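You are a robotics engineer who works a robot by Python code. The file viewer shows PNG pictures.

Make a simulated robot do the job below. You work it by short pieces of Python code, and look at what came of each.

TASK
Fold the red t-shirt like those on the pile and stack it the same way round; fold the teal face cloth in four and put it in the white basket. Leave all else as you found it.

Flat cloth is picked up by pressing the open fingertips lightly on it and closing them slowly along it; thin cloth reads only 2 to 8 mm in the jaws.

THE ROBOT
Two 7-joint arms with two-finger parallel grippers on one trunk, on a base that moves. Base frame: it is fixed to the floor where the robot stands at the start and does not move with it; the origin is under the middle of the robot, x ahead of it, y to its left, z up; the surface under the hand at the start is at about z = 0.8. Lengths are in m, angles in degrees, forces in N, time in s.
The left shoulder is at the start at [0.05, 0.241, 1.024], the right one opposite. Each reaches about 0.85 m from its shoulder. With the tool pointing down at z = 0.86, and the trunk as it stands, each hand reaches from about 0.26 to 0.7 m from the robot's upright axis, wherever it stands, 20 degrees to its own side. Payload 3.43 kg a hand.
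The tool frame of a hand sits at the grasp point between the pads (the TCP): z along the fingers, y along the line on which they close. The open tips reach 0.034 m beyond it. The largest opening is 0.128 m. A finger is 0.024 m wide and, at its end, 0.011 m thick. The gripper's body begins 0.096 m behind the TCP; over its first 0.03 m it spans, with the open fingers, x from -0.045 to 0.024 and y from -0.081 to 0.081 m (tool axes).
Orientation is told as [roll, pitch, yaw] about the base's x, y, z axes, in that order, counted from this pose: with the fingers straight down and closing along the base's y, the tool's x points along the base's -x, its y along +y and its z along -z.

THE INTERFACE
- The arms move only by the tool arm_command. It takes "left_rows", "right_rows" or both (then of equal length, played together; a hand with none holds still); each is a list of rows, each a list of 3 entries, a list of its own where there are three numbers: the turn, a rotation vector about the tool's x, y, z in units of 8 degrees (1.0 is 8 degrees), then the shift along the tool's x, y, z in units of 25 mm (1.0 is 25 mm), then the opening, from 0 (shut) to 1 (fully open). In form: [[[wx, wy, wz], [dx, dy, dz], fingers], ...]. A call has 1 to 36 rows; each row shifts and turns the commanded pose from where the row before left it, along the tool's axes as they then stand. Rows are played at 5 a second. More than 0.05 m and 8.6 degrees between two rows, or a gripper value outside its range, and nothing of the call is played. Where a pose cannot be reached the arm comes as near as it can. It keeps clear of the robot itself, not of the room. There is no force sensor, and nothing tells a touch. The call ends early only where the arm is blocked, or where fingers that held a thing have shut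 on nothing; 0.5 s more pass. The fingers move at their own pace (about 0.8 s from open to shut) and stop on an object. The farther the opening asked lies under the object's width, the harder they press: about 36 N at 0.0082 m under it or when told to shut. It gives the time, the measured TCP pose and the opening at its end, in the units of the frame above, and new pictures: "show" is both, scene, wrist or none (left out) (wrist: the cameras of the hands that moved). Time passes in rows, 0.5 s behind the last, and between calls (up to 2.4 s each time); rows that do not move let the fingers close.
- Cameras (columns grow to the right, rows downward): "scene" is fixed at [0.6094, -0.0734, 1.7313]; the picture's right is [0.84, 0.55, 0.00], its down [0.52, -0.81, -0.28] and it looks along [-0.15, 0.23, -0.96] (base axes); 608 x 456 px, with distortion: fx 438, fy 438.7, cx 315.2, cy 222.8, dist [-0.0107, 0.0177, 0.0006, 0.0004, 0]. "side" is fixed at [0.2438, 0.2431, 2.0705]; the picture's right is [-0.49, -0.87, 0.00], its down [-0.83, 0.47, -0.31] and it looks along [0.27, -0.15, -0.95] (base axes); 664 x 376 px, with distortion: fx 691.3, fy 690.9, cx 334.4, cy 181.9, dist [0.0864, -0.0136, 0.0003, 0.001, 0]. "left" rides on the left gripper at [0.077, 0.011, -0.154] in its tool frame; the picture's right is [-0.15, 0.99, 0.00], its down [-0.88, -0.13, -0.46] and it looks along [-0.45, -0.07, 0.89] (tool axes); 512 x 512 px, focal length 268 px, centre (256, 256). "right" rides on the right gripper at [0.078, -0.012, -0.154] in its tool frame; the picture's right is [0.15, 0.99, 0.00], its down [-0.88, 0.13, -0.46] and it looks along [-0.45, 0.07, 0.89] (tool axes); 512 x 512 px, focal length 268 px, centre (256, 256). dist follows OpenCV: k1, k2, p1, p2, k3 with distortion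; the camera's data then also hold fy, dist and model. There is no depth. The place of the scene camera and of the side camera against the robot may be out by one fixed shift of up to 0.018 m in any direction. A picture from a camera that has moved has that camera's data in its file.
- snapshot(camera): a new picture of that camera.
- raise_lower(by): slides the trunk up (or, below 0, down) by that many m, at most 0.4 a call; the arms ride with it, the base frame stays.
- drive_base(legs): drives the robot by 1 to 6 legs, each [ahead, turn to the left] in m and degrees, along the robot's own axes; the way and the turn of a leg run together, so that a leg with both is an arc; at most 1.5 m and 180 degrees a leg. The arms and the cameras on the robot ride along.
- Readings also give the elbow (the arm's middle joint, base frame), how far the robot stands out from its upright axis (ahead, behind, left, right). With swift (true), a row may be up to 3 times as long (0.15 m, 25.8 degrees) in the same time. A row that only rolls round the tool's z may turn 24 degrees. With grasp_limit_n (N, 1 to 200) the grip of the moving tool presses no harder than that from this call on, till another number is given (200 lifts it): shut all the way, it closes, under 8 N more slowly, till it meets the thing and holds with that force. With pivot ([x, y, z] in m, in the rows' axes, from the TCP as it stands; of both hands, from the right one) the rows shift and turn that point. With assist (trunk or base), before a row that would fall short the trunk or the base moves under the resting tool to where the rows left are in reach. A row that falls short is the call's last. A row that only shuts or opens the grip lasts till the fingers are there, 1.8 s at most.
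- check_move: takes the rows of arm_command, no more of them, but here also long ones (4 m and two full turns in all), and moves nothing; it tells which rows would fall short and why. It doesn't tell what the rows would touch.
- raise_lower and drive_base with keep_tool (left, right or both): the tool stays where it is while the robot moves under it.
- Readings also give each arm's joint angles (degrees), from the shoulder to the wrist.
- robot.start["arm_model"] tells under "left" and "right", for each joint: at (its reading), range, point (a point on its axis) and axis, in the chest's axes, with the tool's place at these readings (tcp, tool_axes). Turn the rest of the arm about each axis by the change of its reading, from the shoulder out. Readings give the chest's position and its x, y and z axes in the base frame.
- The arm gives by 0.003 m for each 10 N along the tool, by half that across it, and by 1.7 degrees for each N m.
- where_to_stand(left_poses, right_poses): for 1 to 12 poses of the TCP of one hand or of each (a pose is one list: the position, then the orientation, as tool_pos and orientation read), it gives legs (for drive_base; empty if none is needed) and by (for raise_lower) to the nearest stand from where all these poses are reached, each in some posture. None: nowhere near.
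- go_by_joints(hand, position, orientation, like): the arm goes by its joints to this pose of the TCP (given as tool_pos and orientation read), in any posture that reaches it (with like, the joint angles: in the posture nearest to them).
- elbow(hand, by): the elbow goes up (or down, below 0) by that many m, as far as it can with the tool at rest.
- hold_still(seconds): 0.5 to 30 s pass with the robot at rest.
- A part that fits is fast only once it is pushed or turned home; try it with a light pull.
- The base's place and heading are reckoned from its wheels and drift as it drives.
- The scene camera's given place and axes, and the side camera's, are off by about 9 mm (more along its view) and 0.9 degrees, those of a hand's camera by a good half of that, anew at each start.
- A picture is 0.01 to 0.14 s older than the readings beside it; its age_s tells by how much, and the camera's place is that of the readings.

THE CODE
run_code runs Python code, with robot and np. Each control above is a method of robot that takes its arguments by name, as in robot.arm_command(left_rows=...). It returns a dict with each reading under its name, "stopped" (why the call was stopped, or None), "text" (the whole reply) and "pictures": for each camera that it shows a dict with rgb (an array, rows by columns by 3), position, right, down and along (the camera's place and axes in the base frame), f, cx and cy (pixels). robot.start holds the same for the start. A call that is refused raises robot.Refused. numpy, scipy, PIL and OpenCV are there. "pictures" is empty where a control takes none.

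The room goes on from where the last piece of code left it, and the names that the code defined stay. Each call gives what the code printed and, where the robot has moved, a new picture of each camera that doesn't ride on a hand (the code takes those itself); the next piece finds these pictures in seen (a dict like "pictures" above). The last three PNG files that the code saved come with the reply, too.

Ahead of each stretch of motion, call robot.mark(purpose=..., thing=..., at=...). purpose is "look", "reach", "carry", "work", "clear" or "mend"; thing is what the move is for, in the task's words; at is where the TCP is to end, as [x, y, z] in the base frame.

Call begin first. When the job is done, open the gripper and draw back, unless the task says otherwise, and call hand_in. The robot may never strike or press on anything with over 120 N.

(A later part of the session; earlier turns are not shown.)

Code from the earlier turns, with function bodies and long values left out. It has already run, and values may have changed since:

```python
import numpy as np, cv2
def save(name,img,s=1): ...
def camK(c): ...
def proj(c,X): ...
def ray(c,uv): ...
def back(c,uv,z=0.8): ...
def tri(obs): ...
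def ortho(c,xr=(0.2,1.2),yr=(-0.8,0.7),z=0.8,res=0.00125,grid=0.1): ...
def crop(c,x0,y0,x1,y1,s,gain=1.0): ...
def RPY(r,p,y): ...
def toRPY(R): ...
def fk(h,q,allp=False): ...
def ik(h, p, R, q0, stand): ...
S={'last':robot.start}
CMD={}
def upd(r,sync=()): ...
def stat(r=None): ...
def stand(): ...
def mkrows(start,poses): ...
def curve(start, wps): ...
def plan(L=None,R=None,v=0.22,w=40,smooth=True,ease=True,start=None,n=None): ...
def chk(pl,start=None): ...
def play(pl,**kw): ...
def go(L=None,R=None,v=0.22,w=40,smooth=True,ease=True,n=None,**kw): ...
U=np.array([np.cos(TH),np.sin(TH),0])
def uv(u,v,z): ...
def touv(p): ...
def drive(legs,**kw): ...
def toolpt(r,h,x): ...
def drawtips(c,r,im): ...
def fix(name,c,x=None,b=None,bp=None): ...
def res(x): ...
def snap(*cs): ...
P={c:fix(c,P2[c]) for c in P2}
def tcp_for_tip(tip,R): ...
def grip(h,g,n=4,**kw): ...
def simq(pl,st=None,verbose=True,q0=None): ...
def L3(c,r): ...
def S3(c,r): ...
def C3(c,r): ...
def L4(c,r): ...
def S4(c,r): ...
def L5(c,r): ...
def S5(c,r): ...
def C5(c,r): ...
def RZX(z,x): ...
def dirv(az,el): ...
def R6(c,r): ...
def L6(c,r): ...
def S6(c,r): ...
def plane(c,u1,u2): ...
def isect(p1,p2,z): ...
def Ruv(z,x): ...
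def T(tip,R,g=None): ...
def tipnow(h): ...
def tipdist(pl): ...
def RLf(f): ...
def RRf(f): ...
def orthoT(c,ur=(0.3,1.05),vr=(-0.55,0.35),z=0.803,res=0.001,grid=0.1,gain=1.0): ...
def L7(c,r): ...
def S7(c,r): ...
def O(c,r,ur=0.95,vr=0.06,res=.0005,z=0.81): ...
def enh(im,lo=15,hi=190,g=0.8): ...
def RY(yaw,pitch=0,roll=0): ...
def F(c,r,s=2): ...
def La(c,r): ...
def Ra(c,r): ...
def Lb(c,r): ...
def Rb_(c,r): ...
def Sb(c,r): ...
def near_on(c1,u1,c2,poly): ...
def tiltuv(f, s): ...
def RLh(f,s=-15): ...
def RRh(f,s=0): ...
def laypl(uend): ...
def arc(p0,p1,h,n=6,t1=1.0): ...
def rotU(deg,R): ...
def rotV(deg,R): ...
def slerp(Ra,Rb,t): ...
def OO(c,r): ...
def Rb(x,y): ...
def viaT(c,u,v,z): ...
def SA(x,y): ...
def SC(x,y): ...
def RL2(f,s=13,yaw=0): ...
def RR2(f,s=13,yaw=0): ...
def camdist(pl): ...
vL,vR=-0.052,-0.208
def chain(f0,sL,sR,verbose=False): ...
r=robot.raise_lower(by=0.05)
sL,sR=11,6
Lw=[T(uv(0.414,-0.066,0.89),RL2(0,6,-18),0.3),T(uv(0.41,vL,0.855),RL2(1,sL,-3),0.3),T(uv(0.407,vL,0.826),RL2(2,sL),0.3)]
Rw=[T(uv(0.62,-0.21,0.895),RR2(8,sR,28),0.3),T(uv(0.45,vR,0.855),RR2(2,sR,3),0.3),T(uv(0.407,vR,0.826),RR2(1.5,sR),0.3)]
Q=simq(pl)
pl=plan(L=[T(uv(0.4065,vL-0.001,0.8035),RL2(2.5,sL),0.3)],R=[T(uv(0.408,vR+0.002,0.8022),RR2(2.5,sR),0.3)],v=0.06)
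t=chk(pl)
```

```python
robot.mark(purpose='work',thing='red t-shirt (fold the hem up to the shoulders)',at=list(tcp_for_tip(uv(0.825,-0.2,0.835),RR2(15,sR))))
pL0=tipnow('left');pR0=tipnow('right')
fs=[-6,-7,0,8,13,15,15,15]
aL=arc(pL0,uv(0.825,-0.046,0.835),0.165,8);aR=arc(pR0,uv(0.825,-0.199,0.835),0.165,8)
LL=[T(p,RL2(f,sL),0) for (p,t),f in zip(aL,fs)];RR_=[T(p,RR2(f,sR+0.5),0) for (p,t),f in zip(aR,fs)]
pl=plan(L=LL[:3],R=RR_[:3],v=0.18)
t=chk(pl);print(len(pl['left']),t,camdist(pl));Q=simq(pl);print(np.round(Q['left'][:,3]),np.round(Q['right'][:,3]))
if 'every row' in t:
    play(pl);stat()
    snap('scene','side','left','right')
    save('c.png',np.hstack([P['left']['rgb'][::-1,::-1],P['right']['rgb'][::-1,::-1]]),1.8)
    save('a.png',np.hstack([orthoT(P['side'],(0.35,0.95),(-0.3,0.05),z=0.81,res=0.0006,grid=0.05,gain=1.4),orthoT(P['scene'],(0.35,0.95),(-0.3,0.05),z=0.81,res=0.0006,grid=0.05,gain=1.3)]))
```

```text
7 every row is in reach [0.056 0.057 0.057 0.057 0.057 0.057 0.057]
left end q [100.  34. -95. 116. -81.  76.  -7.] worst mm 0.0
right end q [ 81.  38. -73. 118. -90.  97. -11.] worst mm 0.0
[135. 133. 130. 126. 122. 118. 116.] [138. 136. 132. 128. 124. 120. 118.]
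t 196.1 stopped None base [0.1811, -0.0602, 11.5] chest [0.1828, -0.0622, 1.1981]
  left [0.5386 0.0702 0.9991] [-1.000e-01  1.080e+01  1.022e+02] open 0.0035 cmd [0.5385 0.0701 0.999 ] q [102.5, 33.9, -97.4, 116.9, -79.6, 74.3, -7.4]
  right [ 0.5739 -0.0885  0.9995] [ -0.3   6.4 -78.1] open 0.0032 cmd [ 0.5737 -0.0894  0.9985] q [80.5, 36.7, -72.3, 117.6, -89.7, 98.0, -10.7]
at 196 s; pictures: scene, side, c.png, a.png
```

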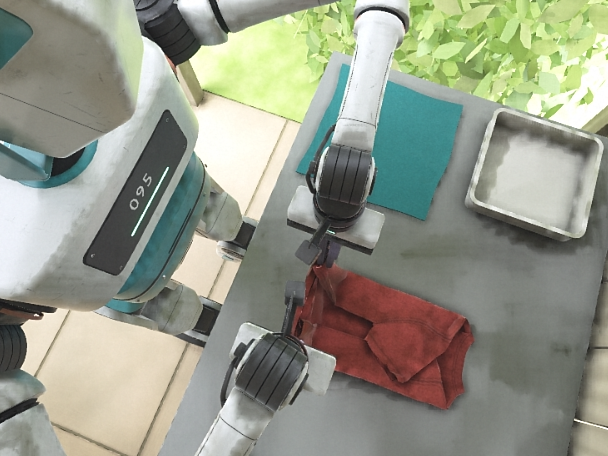

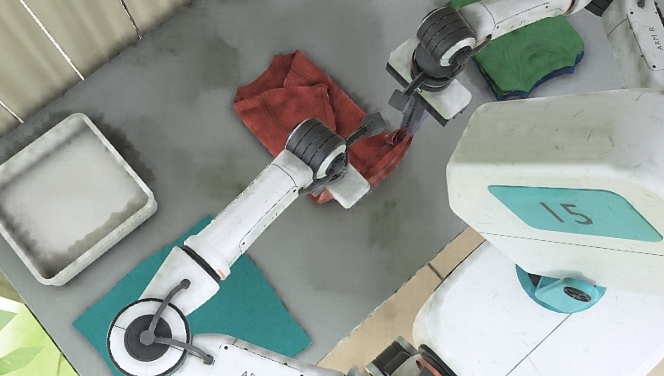

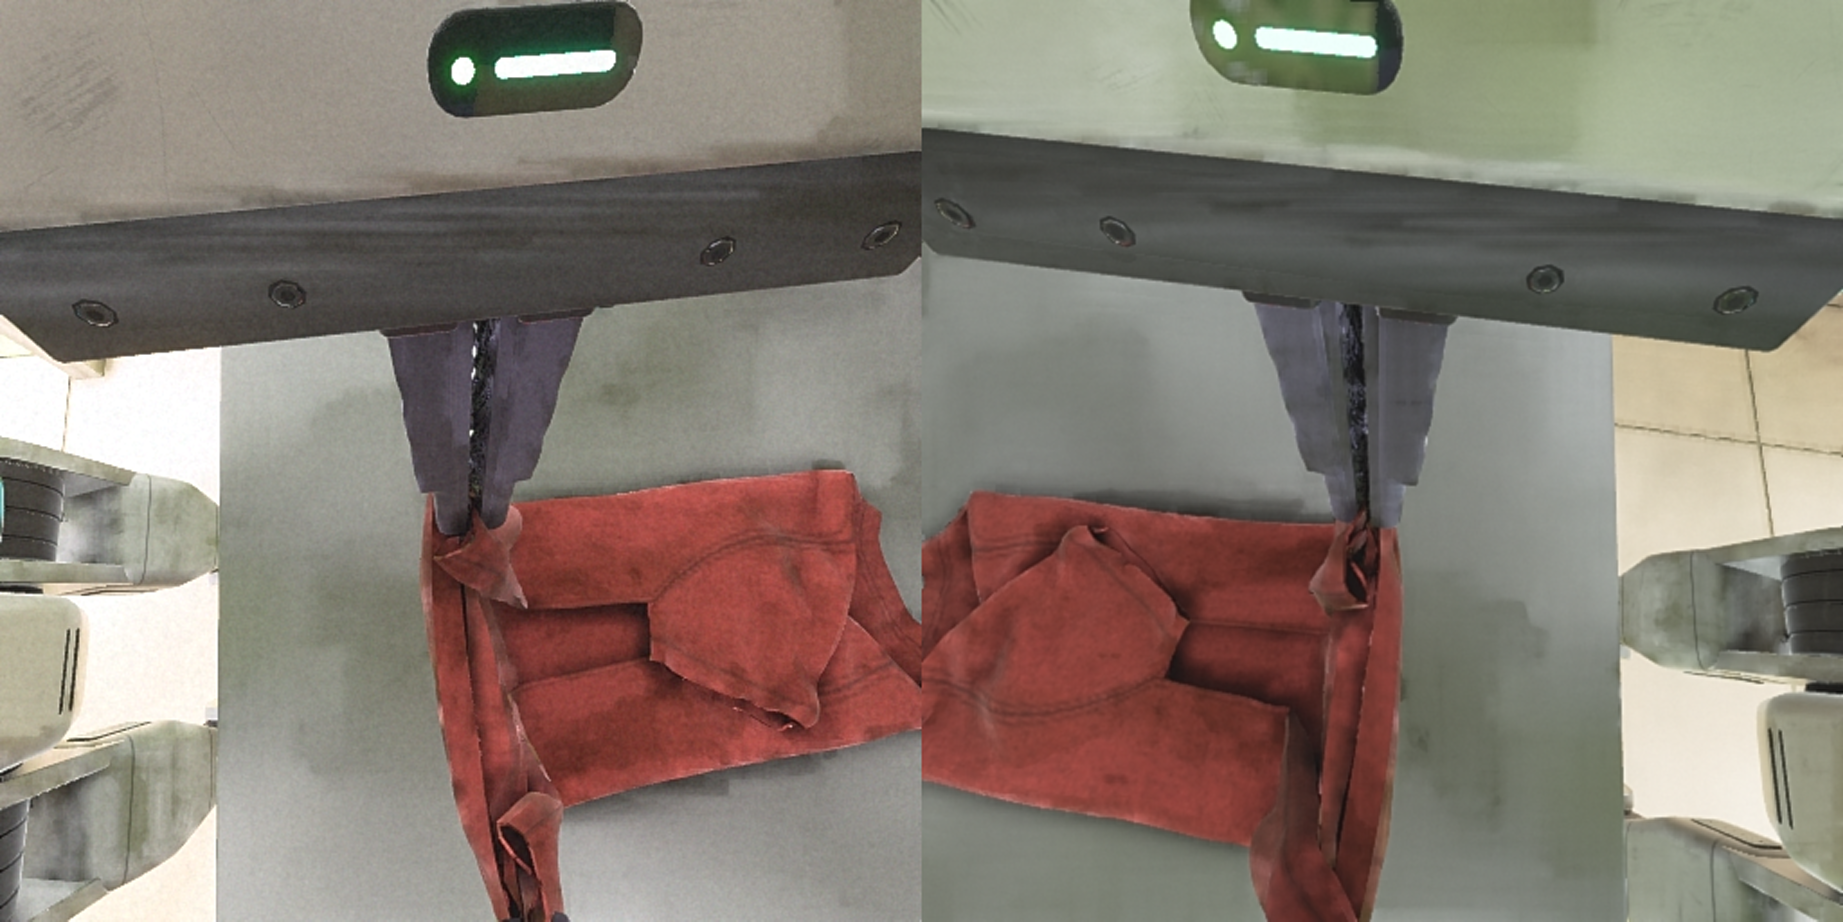

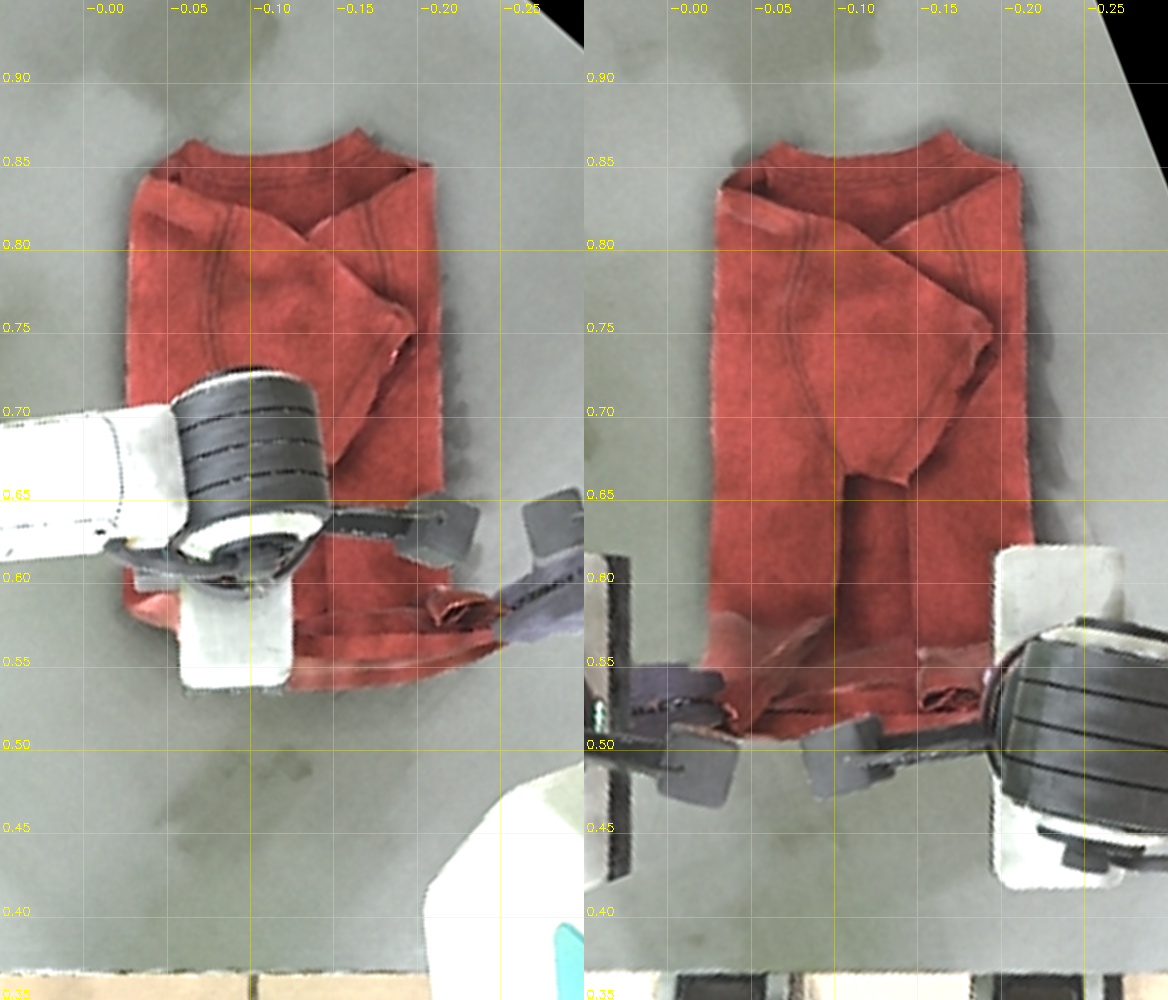

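```python
aL=arc(pL0,uv(0.818,-0.046,0.832),0.165,8);aR=arc(pR0,uv(0.822,-0.199,0.832),0.165,8)
fs=[-6,-7,0,3,6,9,11,11]
LL=[T(p,RL2(f,sL),0) for (p,t),f in zip(aL,fs)];RR_=[T(p,RR2(f,sR+0.5),0) for (p,t),f in zip(aR,fs)]
pl=plan(L=LL[3:],R=RR_[3:],v=0.2)
t=chk(pl);print(len(pl['left']),t,camdist(pl));Q=simq(pl);print(np.round(Q['left'][:,3]),np.round(Q['right'][:,3]))
if 'every row' in t:
    play(pl);stat()
    snap('scene','side','left','right')
    save('c.png',np.hstack([P['left']['rgb'][::-1,::-1],P['right']['rgb'][::-1,::-1]]),1.8)
    save('a.png',np.hstack([orthoT(P['side'],(0.55,0.95),(-0.3,0.05),z=0.82,res=0.0005,grid=0.05,gain=1.4),orthoT(P['scene'],(0.55,0.95),(-0.3,0.05),z=0.82,res=0.0005,grid=0.05,gain=1.3)]))
```

```text
10 every row is in reach [0.057 0.057 0.057 0.057 0.057 0.057 0.057 0.057 0.057 0.057]
left end q [  83.    9. -100.   46.  -85.   62.  -54.] worst mm 0.0
right end q [  76.   10.  -79.   45. -106.   73.  -57.] worst mm 0.0
[113. 106.  98.  90.  81.  73.  64.  56.  49.  46.] [114. 107.  99.  90.  81.  72.  64.  56.  48.  45.]
t 199.3 stopped None base [0.1811, -0.0602, 11.5] chest [0.1827, -0.0621, 1.1984]
  left [0.8012 0.1316 0.8648] [-11.1  10.7 100. ] open 0.0035 cmd [0.8019 0.1315 0.8648] q [82.7, 10.1, -98.9, 47.4, -86.4, 62.4, -53.3]
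  right [ 0.839  -0.0276  0.8656] [ 10.8   6.4 -76.6] open 0.0032 cmd [ 0.84   -0.0274  0.8652] q [75.4, 10.0, -79.2, 45.2, -106.4, 73.1, -56.9]
at 199 s; pictures: scene, side, c.png, a.png
```

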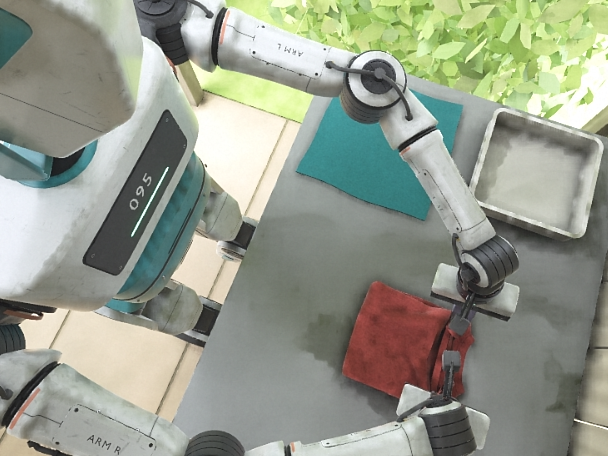

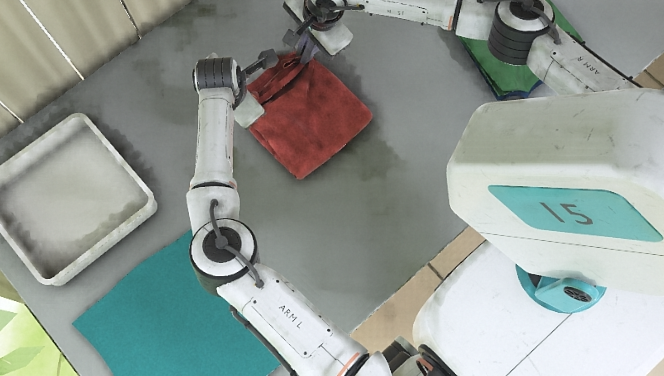

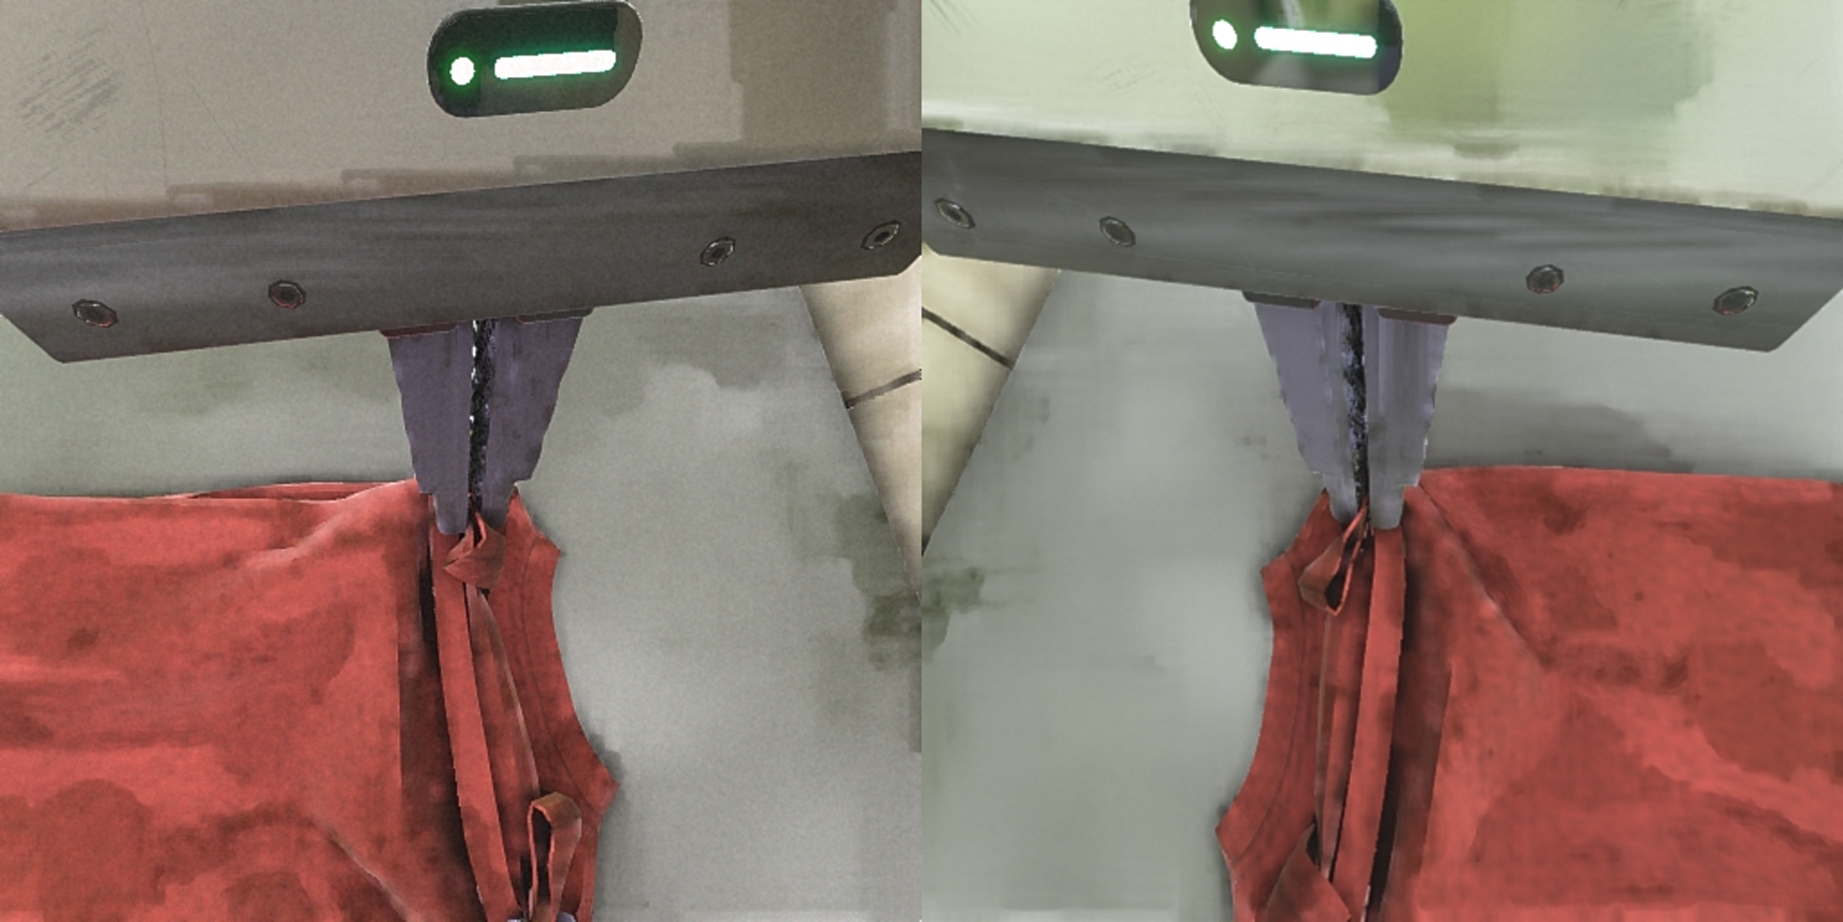

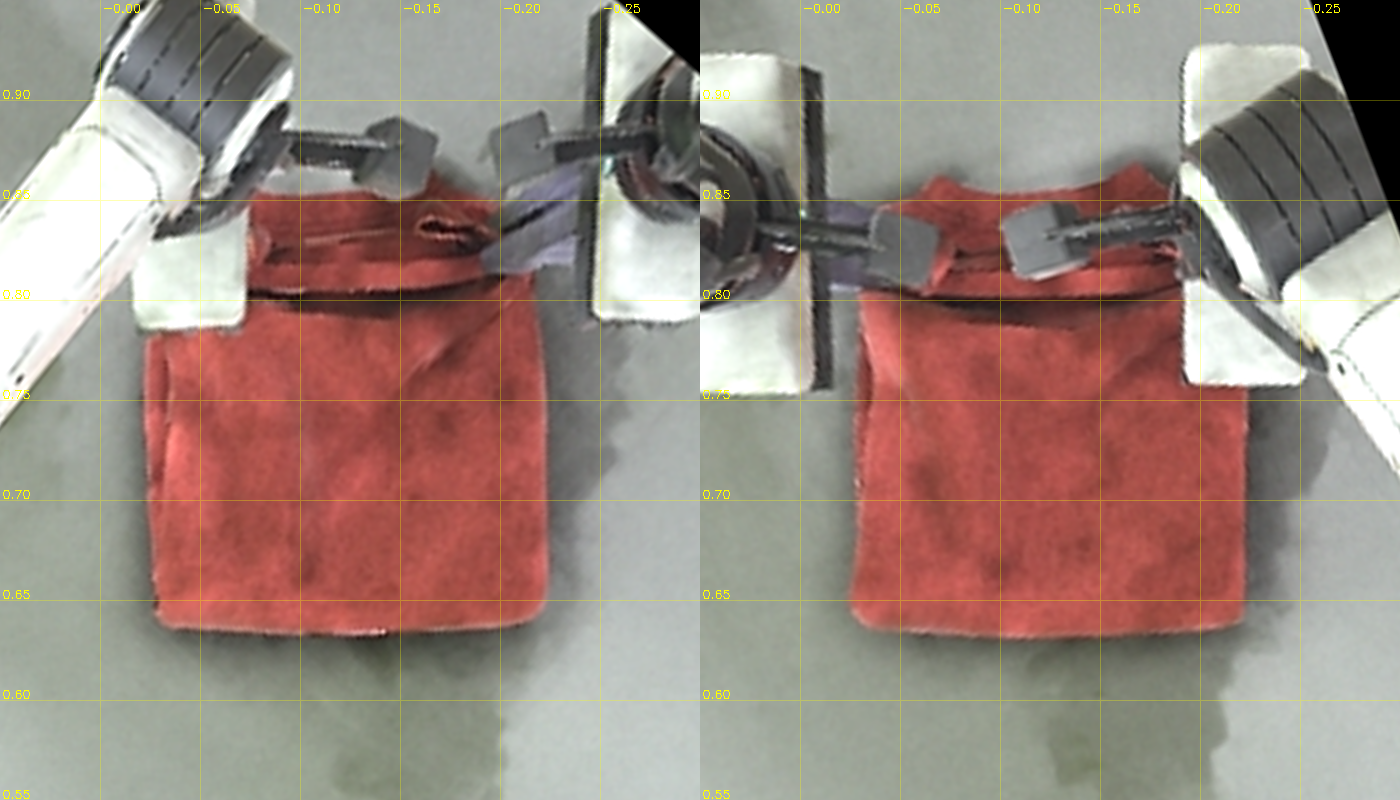

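```python
robot.mark(purpose='reach',thing='red t-shirt (shoulders and hem together)',at=list(tcp_for_tip(uv(0.84,-0.19,0.806),RR2(8,sR))))
pl=plan(L=[T(uv(0.820,-0.047,0.835),RL2(11,sL),0.2),T(uv(0.822,-0.05,0.843),RL2(9,sL),0.55)],R=[T(uv(0.824,-0.198,0.835),RR2(11,sR+0.5),0.2),T(uv(0.826,-0.194,0.843),RR2(9,sR+2),0.55)],n=4,ease=False)
t=chk(pl);print(t,camdist(pl))
if 'every row' in t:
    play(pl);stat()
    snap('scene','side','left','right')
    save('c.png',np.hstack([P['left']['rgb'][::-1,::-1],P['right']['rgb'][::-1,::-1]]),1.8)
    save('a.png',np.hstack([orthoT(P['side'],(0.55,0.95),(-0.3,0.05),z=0.82,res=0.0005,grid=0.05,gain=1.4),orthoT(P['scene'],(0.55,0.95),(-0.3,0.05),z=0.82,res=0.0005,grid=0.05,gain=1.3)]))
    save('b.png',np.hstack([orthoT(P['left'],(0.74,0.92),(-0.26,0.01),z=0.82,res=0.0003,grid=0.05,gain=1.3),orthoT(P['right'],(0.74,0.92),(-0.26,0.01),z=0.82,res=0.0003,grid=0.05,gain=1.1)]))
```

```text
every row is in reach [0.056 0.055 0.055 0.053]
t 201.3 stopped None base [0.1811, -0.0602, 11.5] chest [0.1828, -0.0621, 1.1984]
  left [0.8081 0.1293 0.8753] [ -9.   10.9 100.3] open 0.0701 cmd [0.8078 0.1287 0.876 ] q [83.0, 6.5, -97.2, 39.9, -83.8, 66.1, -57.8]
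  right [ 0.8433 -0.0225  0.8763] [  9.1   7.9 -76.9] open 0.0707 cmd [ 0.8442 -0.0223  0.8763] q [76.8, 7.4, -77.7, 39.2, -103.9, 74.6, -60.6]
at 201 s; pictures: scene, side, c.png, a.png, b.png
```

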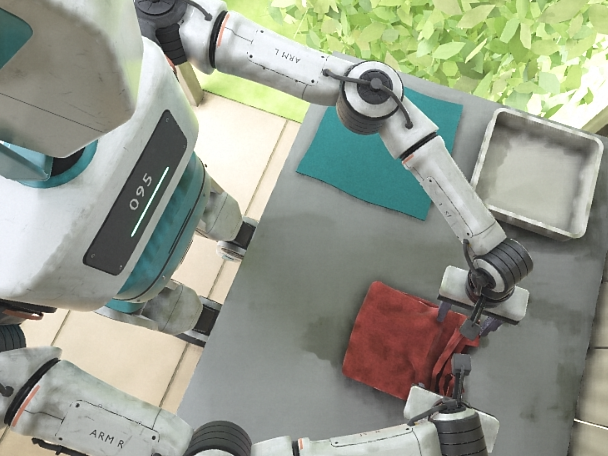

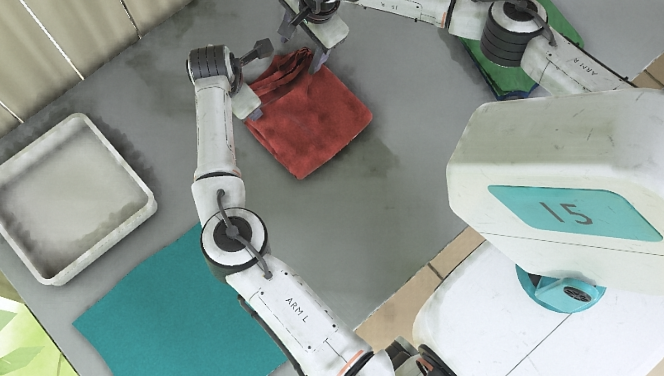

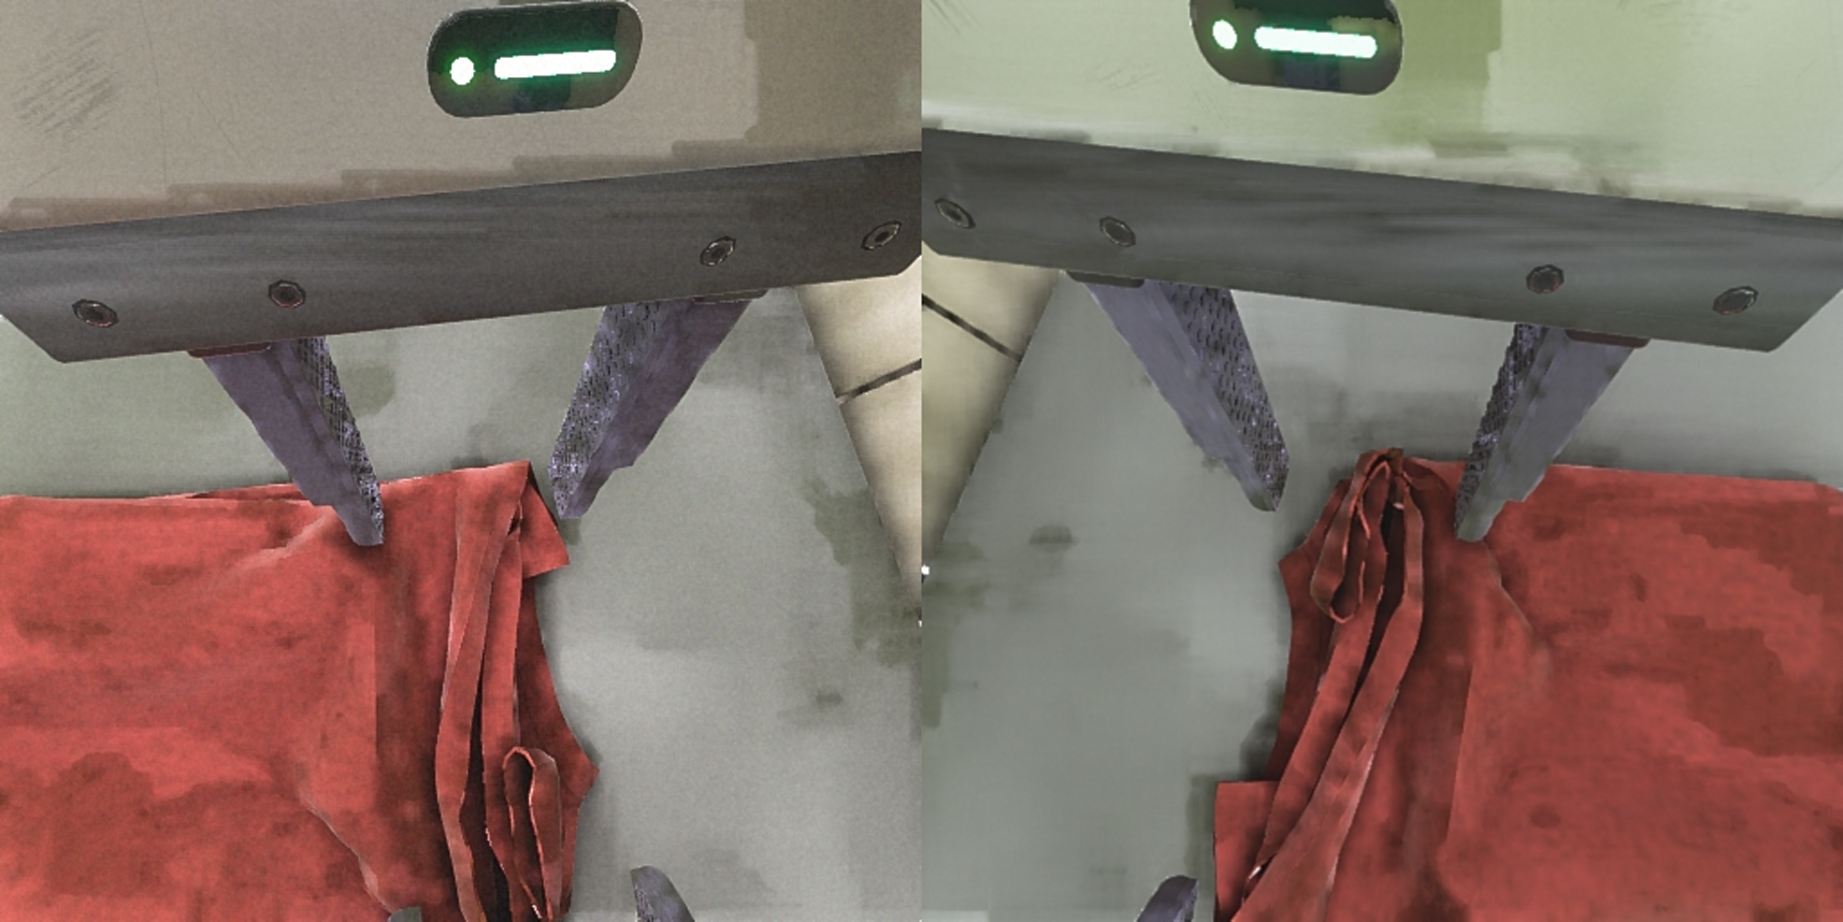

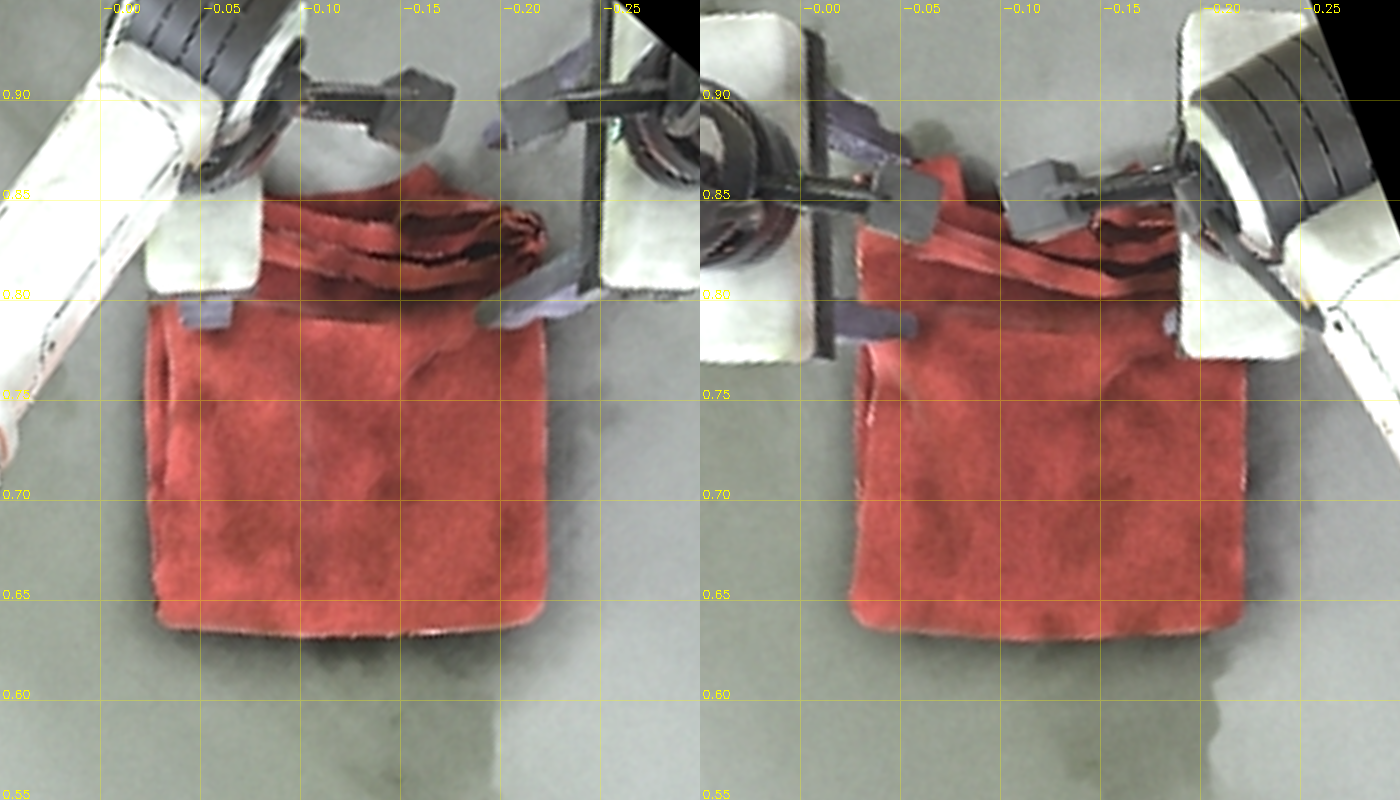

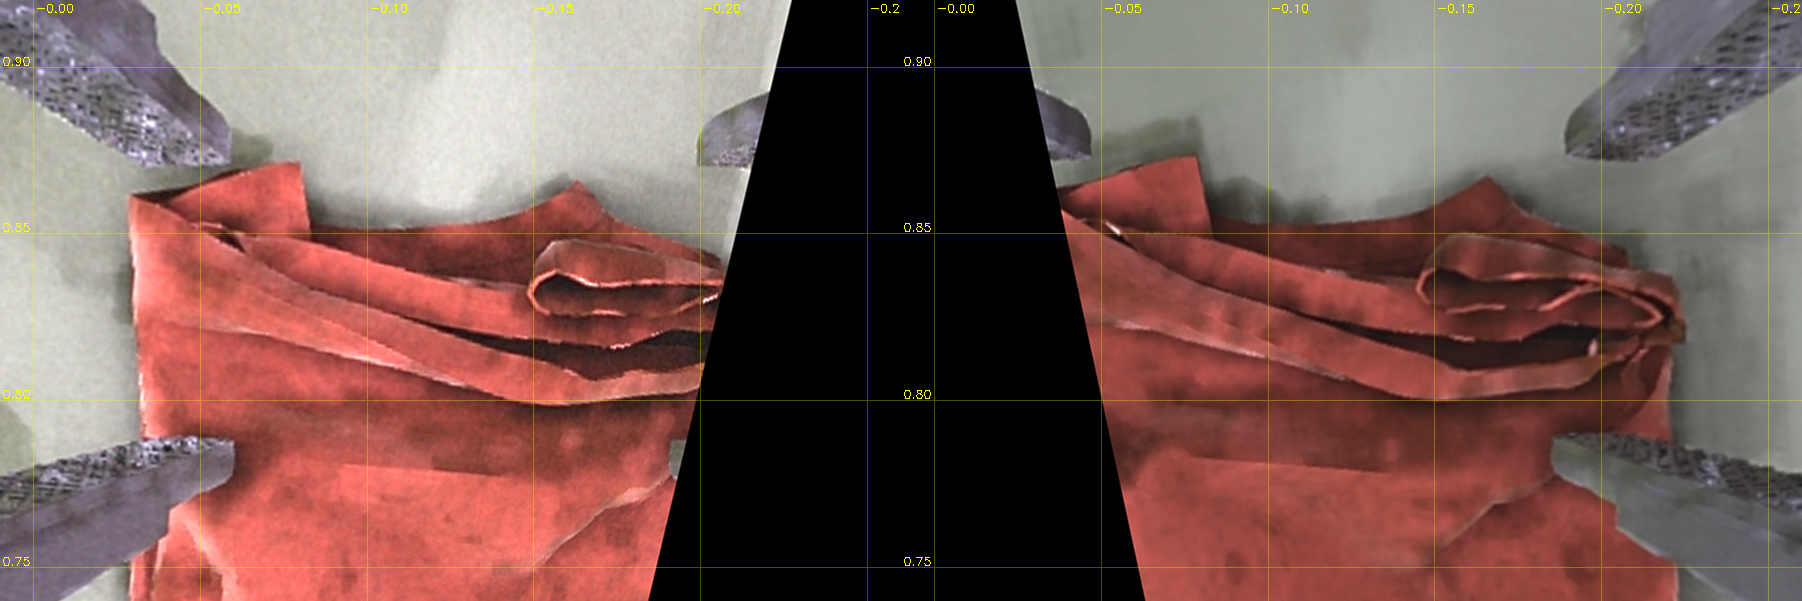

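```python
r=S['last'];print({k:r[k] for k in r if 'stands' in k or 'travel' in k})
st0=stand();print(st0)
for dx in (0,0.03,0.05):
  for cz in (1.198,1.12,1.08):
    st=(st0[0]+dx*np.cos(np.radians(st0[2])),st0[1]+dx*np.sin(np.radians(st0[2])),st0[2],cz)
    out=[]
    for f in (4,0,-4,-8):
        o=[]
        for h,R,v in (('left',RL2(f,12),-0.052),('right',RR2(f,10),-0.192)):
            q,e,a=ik(h,tcp_for_tip(uv(0.843,v,0.806),R),R,np.array(r[h+'_joint angles'],float),st)
            o.append('%d/%.0f'%(q[3],e))
        out.append('f%d '%f+' '.join(o))
    print(dx,cz,' | '.join(out))
```

```text
{'trunk travel left (down, up)': [-0.369, 0.032], 'stands out': [0.71, 0.28, 0.32, 0.33]}
(0.1811, -0.0602, 11.5, 1.1984)
0 1.198 f4 7/11 7/10 | f0 7/19 7/18 | f-4 7/27 7/25 | f-8 7/34 7/33
0 1.12 f4 7/6 7/5 | f0 7/14 7/12 | f-4 7/21 7/20 | f-8 7/29 7/28
0 1.08 f4 7/5 7/4 | f0 7/13 7/12 | f-4 7/20 7/19 | f-8 7/28 7/27
0.03 1.198 f4 19/0 24/0 | f0 7/6 7/5 | f-4 7/14 7/12 | f-8 7/21 7/20
0.03 1.12 f4 32/0 35/0 | f0 7/1 10/0 | f-4 7/9 7/8 | f-8 7/16 7/15
0.03 1.08 f4 34/0 37/0 | f0 7/0 16/0 | f-4 7/8 7/7 | f-8 7/15 7/14
0.05 1.198 f4 38/0 41/0 | f0 22/0 26/0 | f-4 7/5 7/4 | f-8 7/13 7/12
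0.05 1.12 f4 46/0 48/0 | f0 34/0 36/0 | f-4 7/1 15/0 | f-8 7/8 7/7
0.05 1.08 f4 47/0 49/0 | f0 35/0 38/0 | f-4 13/0 19/0 | f-8 7/7 7/6
at 201 s; pictures: none, as the robot has not moved
```

```python
def Tn(face,R,g):
    # waypoint from the position of the NEAR finger's inner face at its tip
    y=R[:,1]*np.sign(R[:,1]@U)
    return T(np.array(face)+y*g*0.128/2,R,g)
def Tf(face,R,g):
    y=R[:,1]*np.sign(R[:,1]@U)
    return T(np.array(face)-y*g*0.128/2,R,g)
robot.mark(purpose='work',thing='red t-shirt (draw the folded packet within reach)',at=list(tcp_for_tip(uv(0.72,-0.192,0.81),RR2(0,9))))
sL,sR=12,9.5
Lw=[Tn(uv(0.797,-0.052,0.833),RL2(11,sL),0.45),Tn(uv(0.820,-0.052,0.831),RL2(14,sL),0.42),Tn(uv(0.819,-0.052,0.813),RL2(14,sL),0.42),Tn(uv(0.789,-0.052,0.813),RL2(10,sL),0.42)]
Rw=[Tn(uv(0.797,-0.193,0.829),RR2(11,sR),0.45),Tn(uv(0.824,-0.192,0.828),RR2(14,sR),0.42),Tn(uv(0.820,-0.192,0.8125),RR2(14,sR),0.42),Tn(uv(0.790,-0.192,0.8125),RR2(10,sR),0.42)]
pl=plan(L=Lw[:3],R=Rw[:3],v=0.05,smooth=False)
t=chk(pl);print(len(pl['left']),t,camdist(pl));Q=simq(pl)
if 'every row' in t:
    play(pl);stat()
    snap('scene','side','left','right')
    save('c.png',np.hstack([P['left']['rgb'][::-1,::-1],P['right']['rgb'][::-1,::-1]]),1.8)
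    save('b.png',np.hstack([orthoT(P['left'],(0.72,0.92),(-0.26,0.01),z=0.815,res=0.0003,grid=0.05,gain=1.3),orthoT(P['right'],(0.72,0.92),(-0.26,0.01),z=0.815,res=0.0003,grid=0.05,gain=1.1)]))
```

```text
7 every row is in reach [0.056 0.059 0.059 0.058 0.058 0.058 0.058]
left end q [ 80.   4. -97.  35. -86.  59. -61.] worst mm 0.0
right end q [  74.    7.  -78.   37. -106.   67.  -63.] worst mm 0.0
t 203.1 stopped None base [0.1811, -0.0602, 11.5] chest [0.1825, -0.0621, 1.1984]
  left [0.8279 0.1323 0.8521] [-14.3  11.3  99.3] open 0.055 cmd [0.8279 0.1315 0.8518] q [80.2, 5.0, -97.7, 36.3, -86.1, 59.1, -59.8]
  right [ 0.8604 -0.0177  0.8532] [ 14.1   9.3 -75.7] open 0.0554 cmd [ 0.8608 -0.0176  0.8515] q [74.3, 6.9, -77.9, 36.9, -105.4, 66.9, -63.0]
at 203 s; pictures: scene, side, c.png, b.png
```

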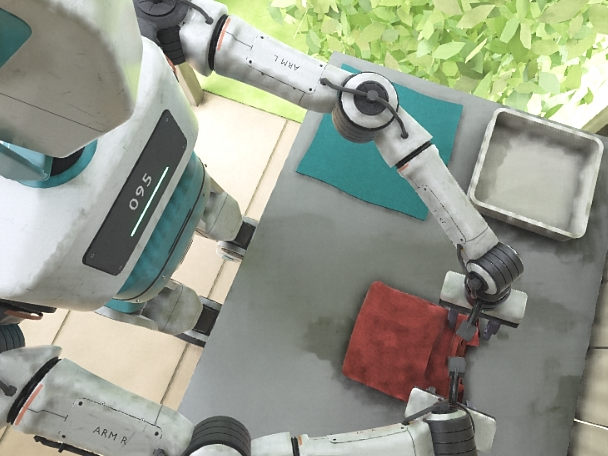

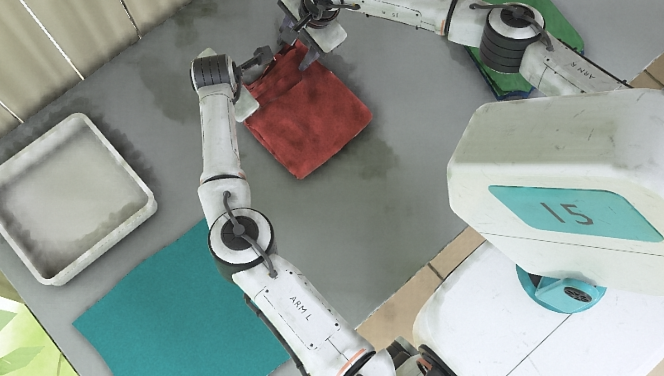

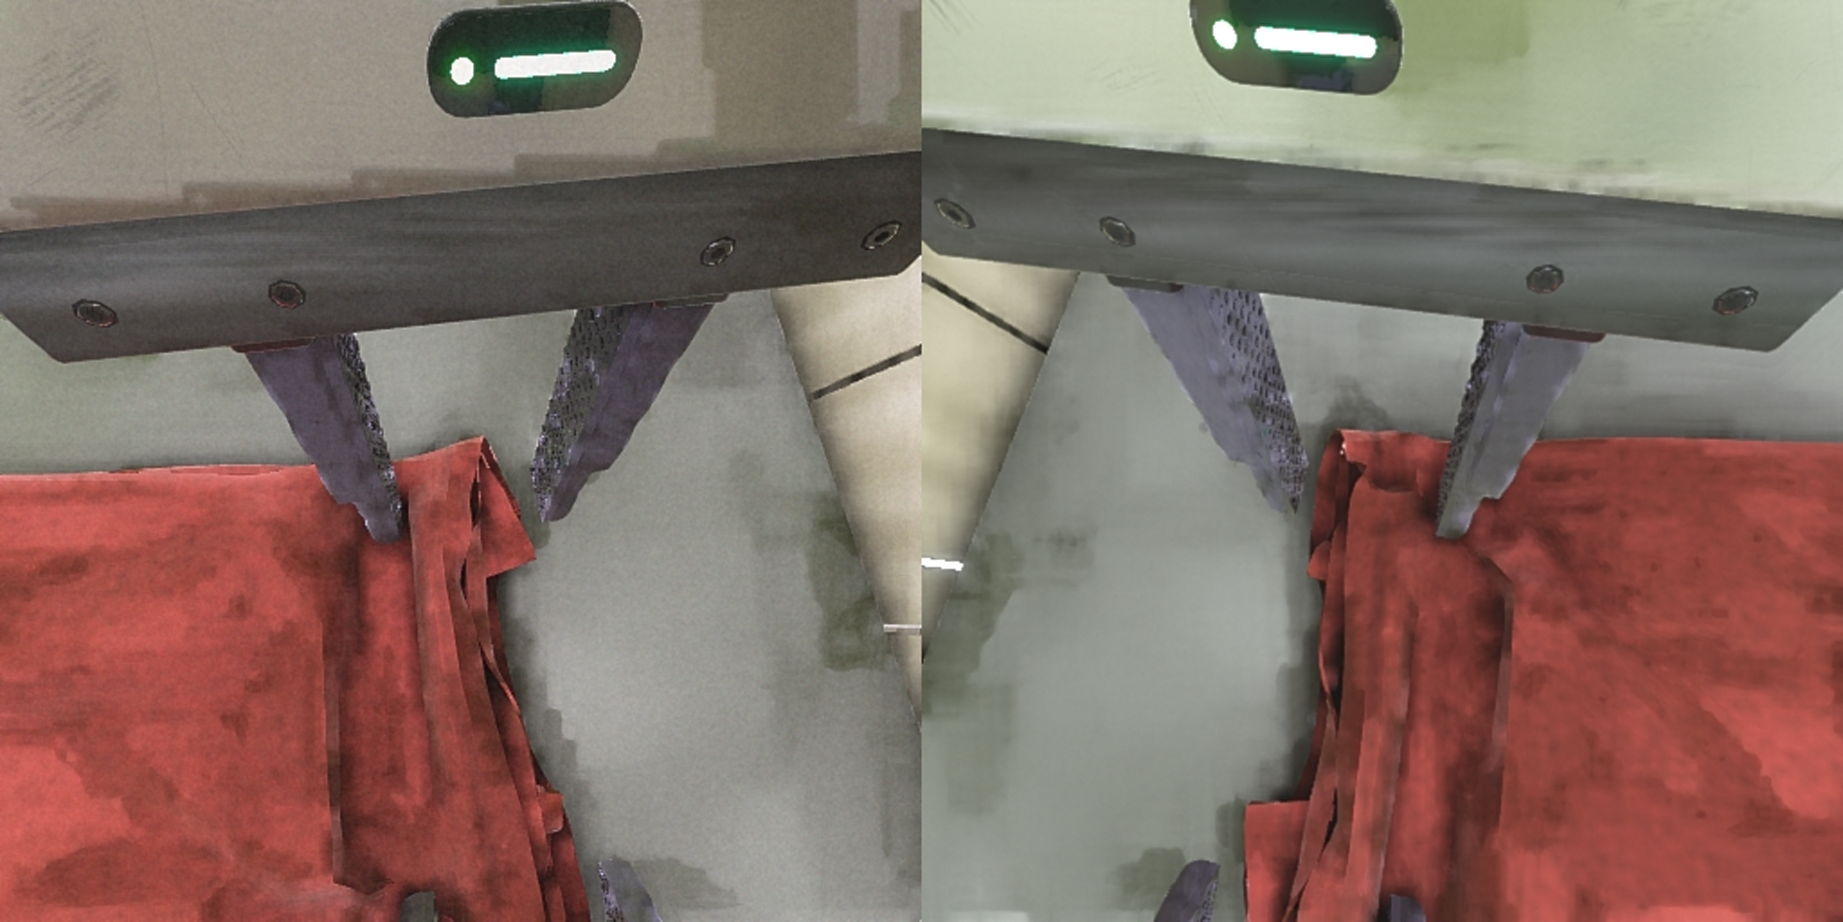

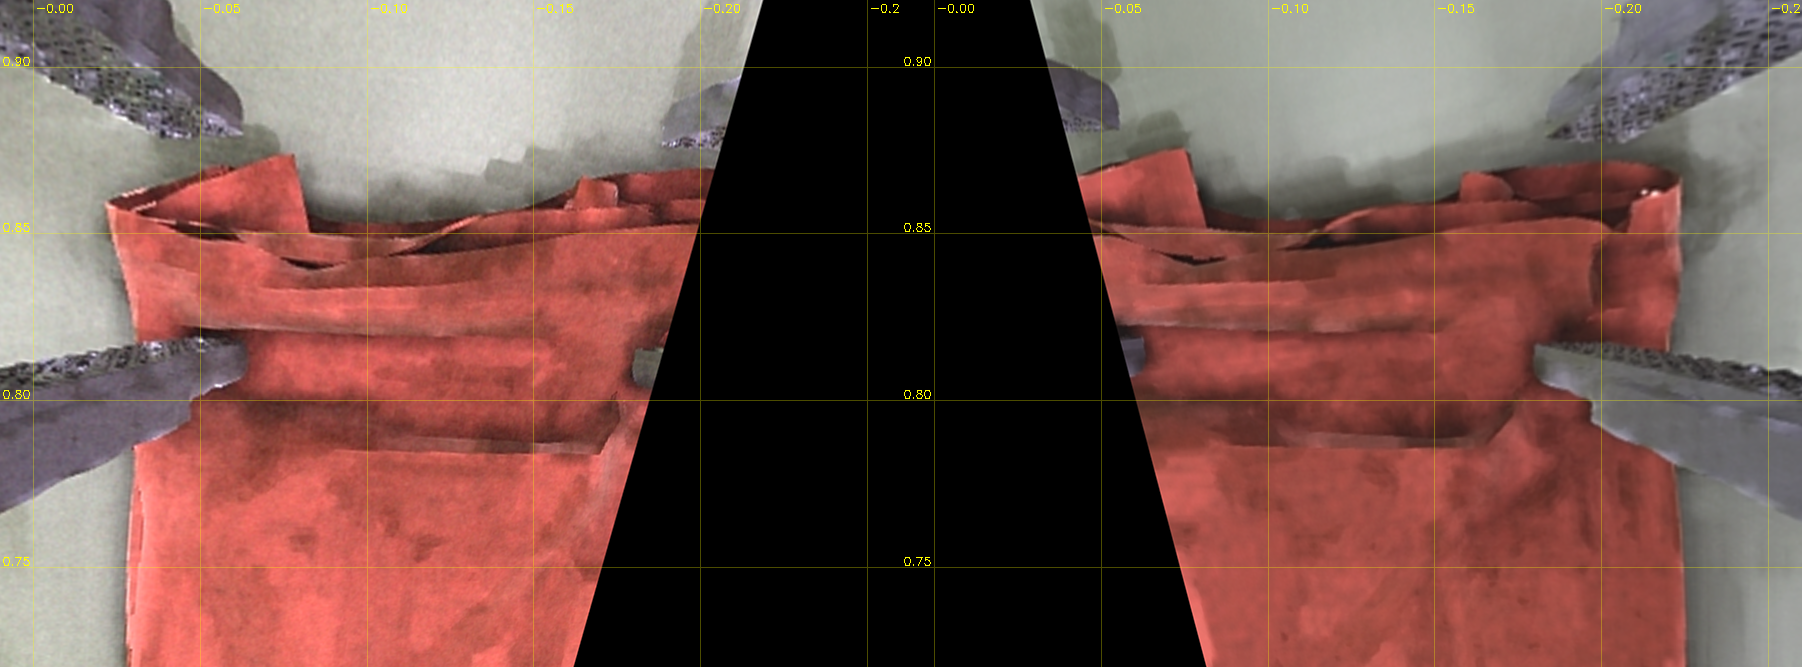

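```python
Lw=[Tn(uv(0.815,-0.052,0.8115),RL2(13.5,sL),0.42),Tn(uv(0.794,-0.052,0.8115),RL2(10,sL),0.42)]
Rw=[Tn(uv(0.816,-0.192,0.811),RR2(13.5,sR),0.42),Tn(uv(0.795,-0.192,0.811),RR2(10,sR),0.42)]
pl=plan(L=Lw,R=Rw,v=0.05,smooth=False)
t=chk(pl);print(len(pl['left']),t,camdist(pl))
if 'every row' in t:
    play(pl);stat()
    snap('scene','side','left','right')
    save('c.png',np.hstack([P['left']['rgb'][::-1,::-1],P['right']['rgb'][::-1,::-1]]),1.8)
    save('a.png',np.hstack([orthoT(P['side'],(0.55,0.95),(-0.3,0.05),z=0.82,res=0.0005,grid=0.05,gain=1.4),orthoT(P['scene'],(0.55,0.95),(-0.3,0.05),z=0.82,res=0.0005,grid=0.05,gain=1.3)]))
    save('b.png',np.hstack([orthoT(P['left'],(0.70,0.90),(-0.26,0.01),z=0.815,res=0.0003,grid=0.05,gain=1.3),orthoT(P['right'],(0.70,0.90),(-0.26,0.01),z=0.815,res=0.0003,grid=0.05,gain=1.1)]))
```

```text
4 every row is in reach [0.058 0.058 0.058 0.058]
t 204.5 stopped None base [0.1811, -0.0602, 11.5] chest [0.1825, -0.0623, 1.1984]
  left [0.8064 0.1277 0.8493] [-10.1  11.5 100.3] open 0.055 cmd [0.806  0.1268 0.8489] q [80.4, 6.8, -97.6, 40.4, -85.0, 62.4, -57.5]
  right [ 0.8387 -0.0224  0.8507] [ 10.1   9.1 -76.4] open 0.0554 cmd [ 0.839  -0.0222  0.8487] q [73.9, 8.9, -78.2, 41.6, -104.5, 70.8, -60.1]
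at 205 s; pictures: scene, side, c.png, a.png, b.png
```

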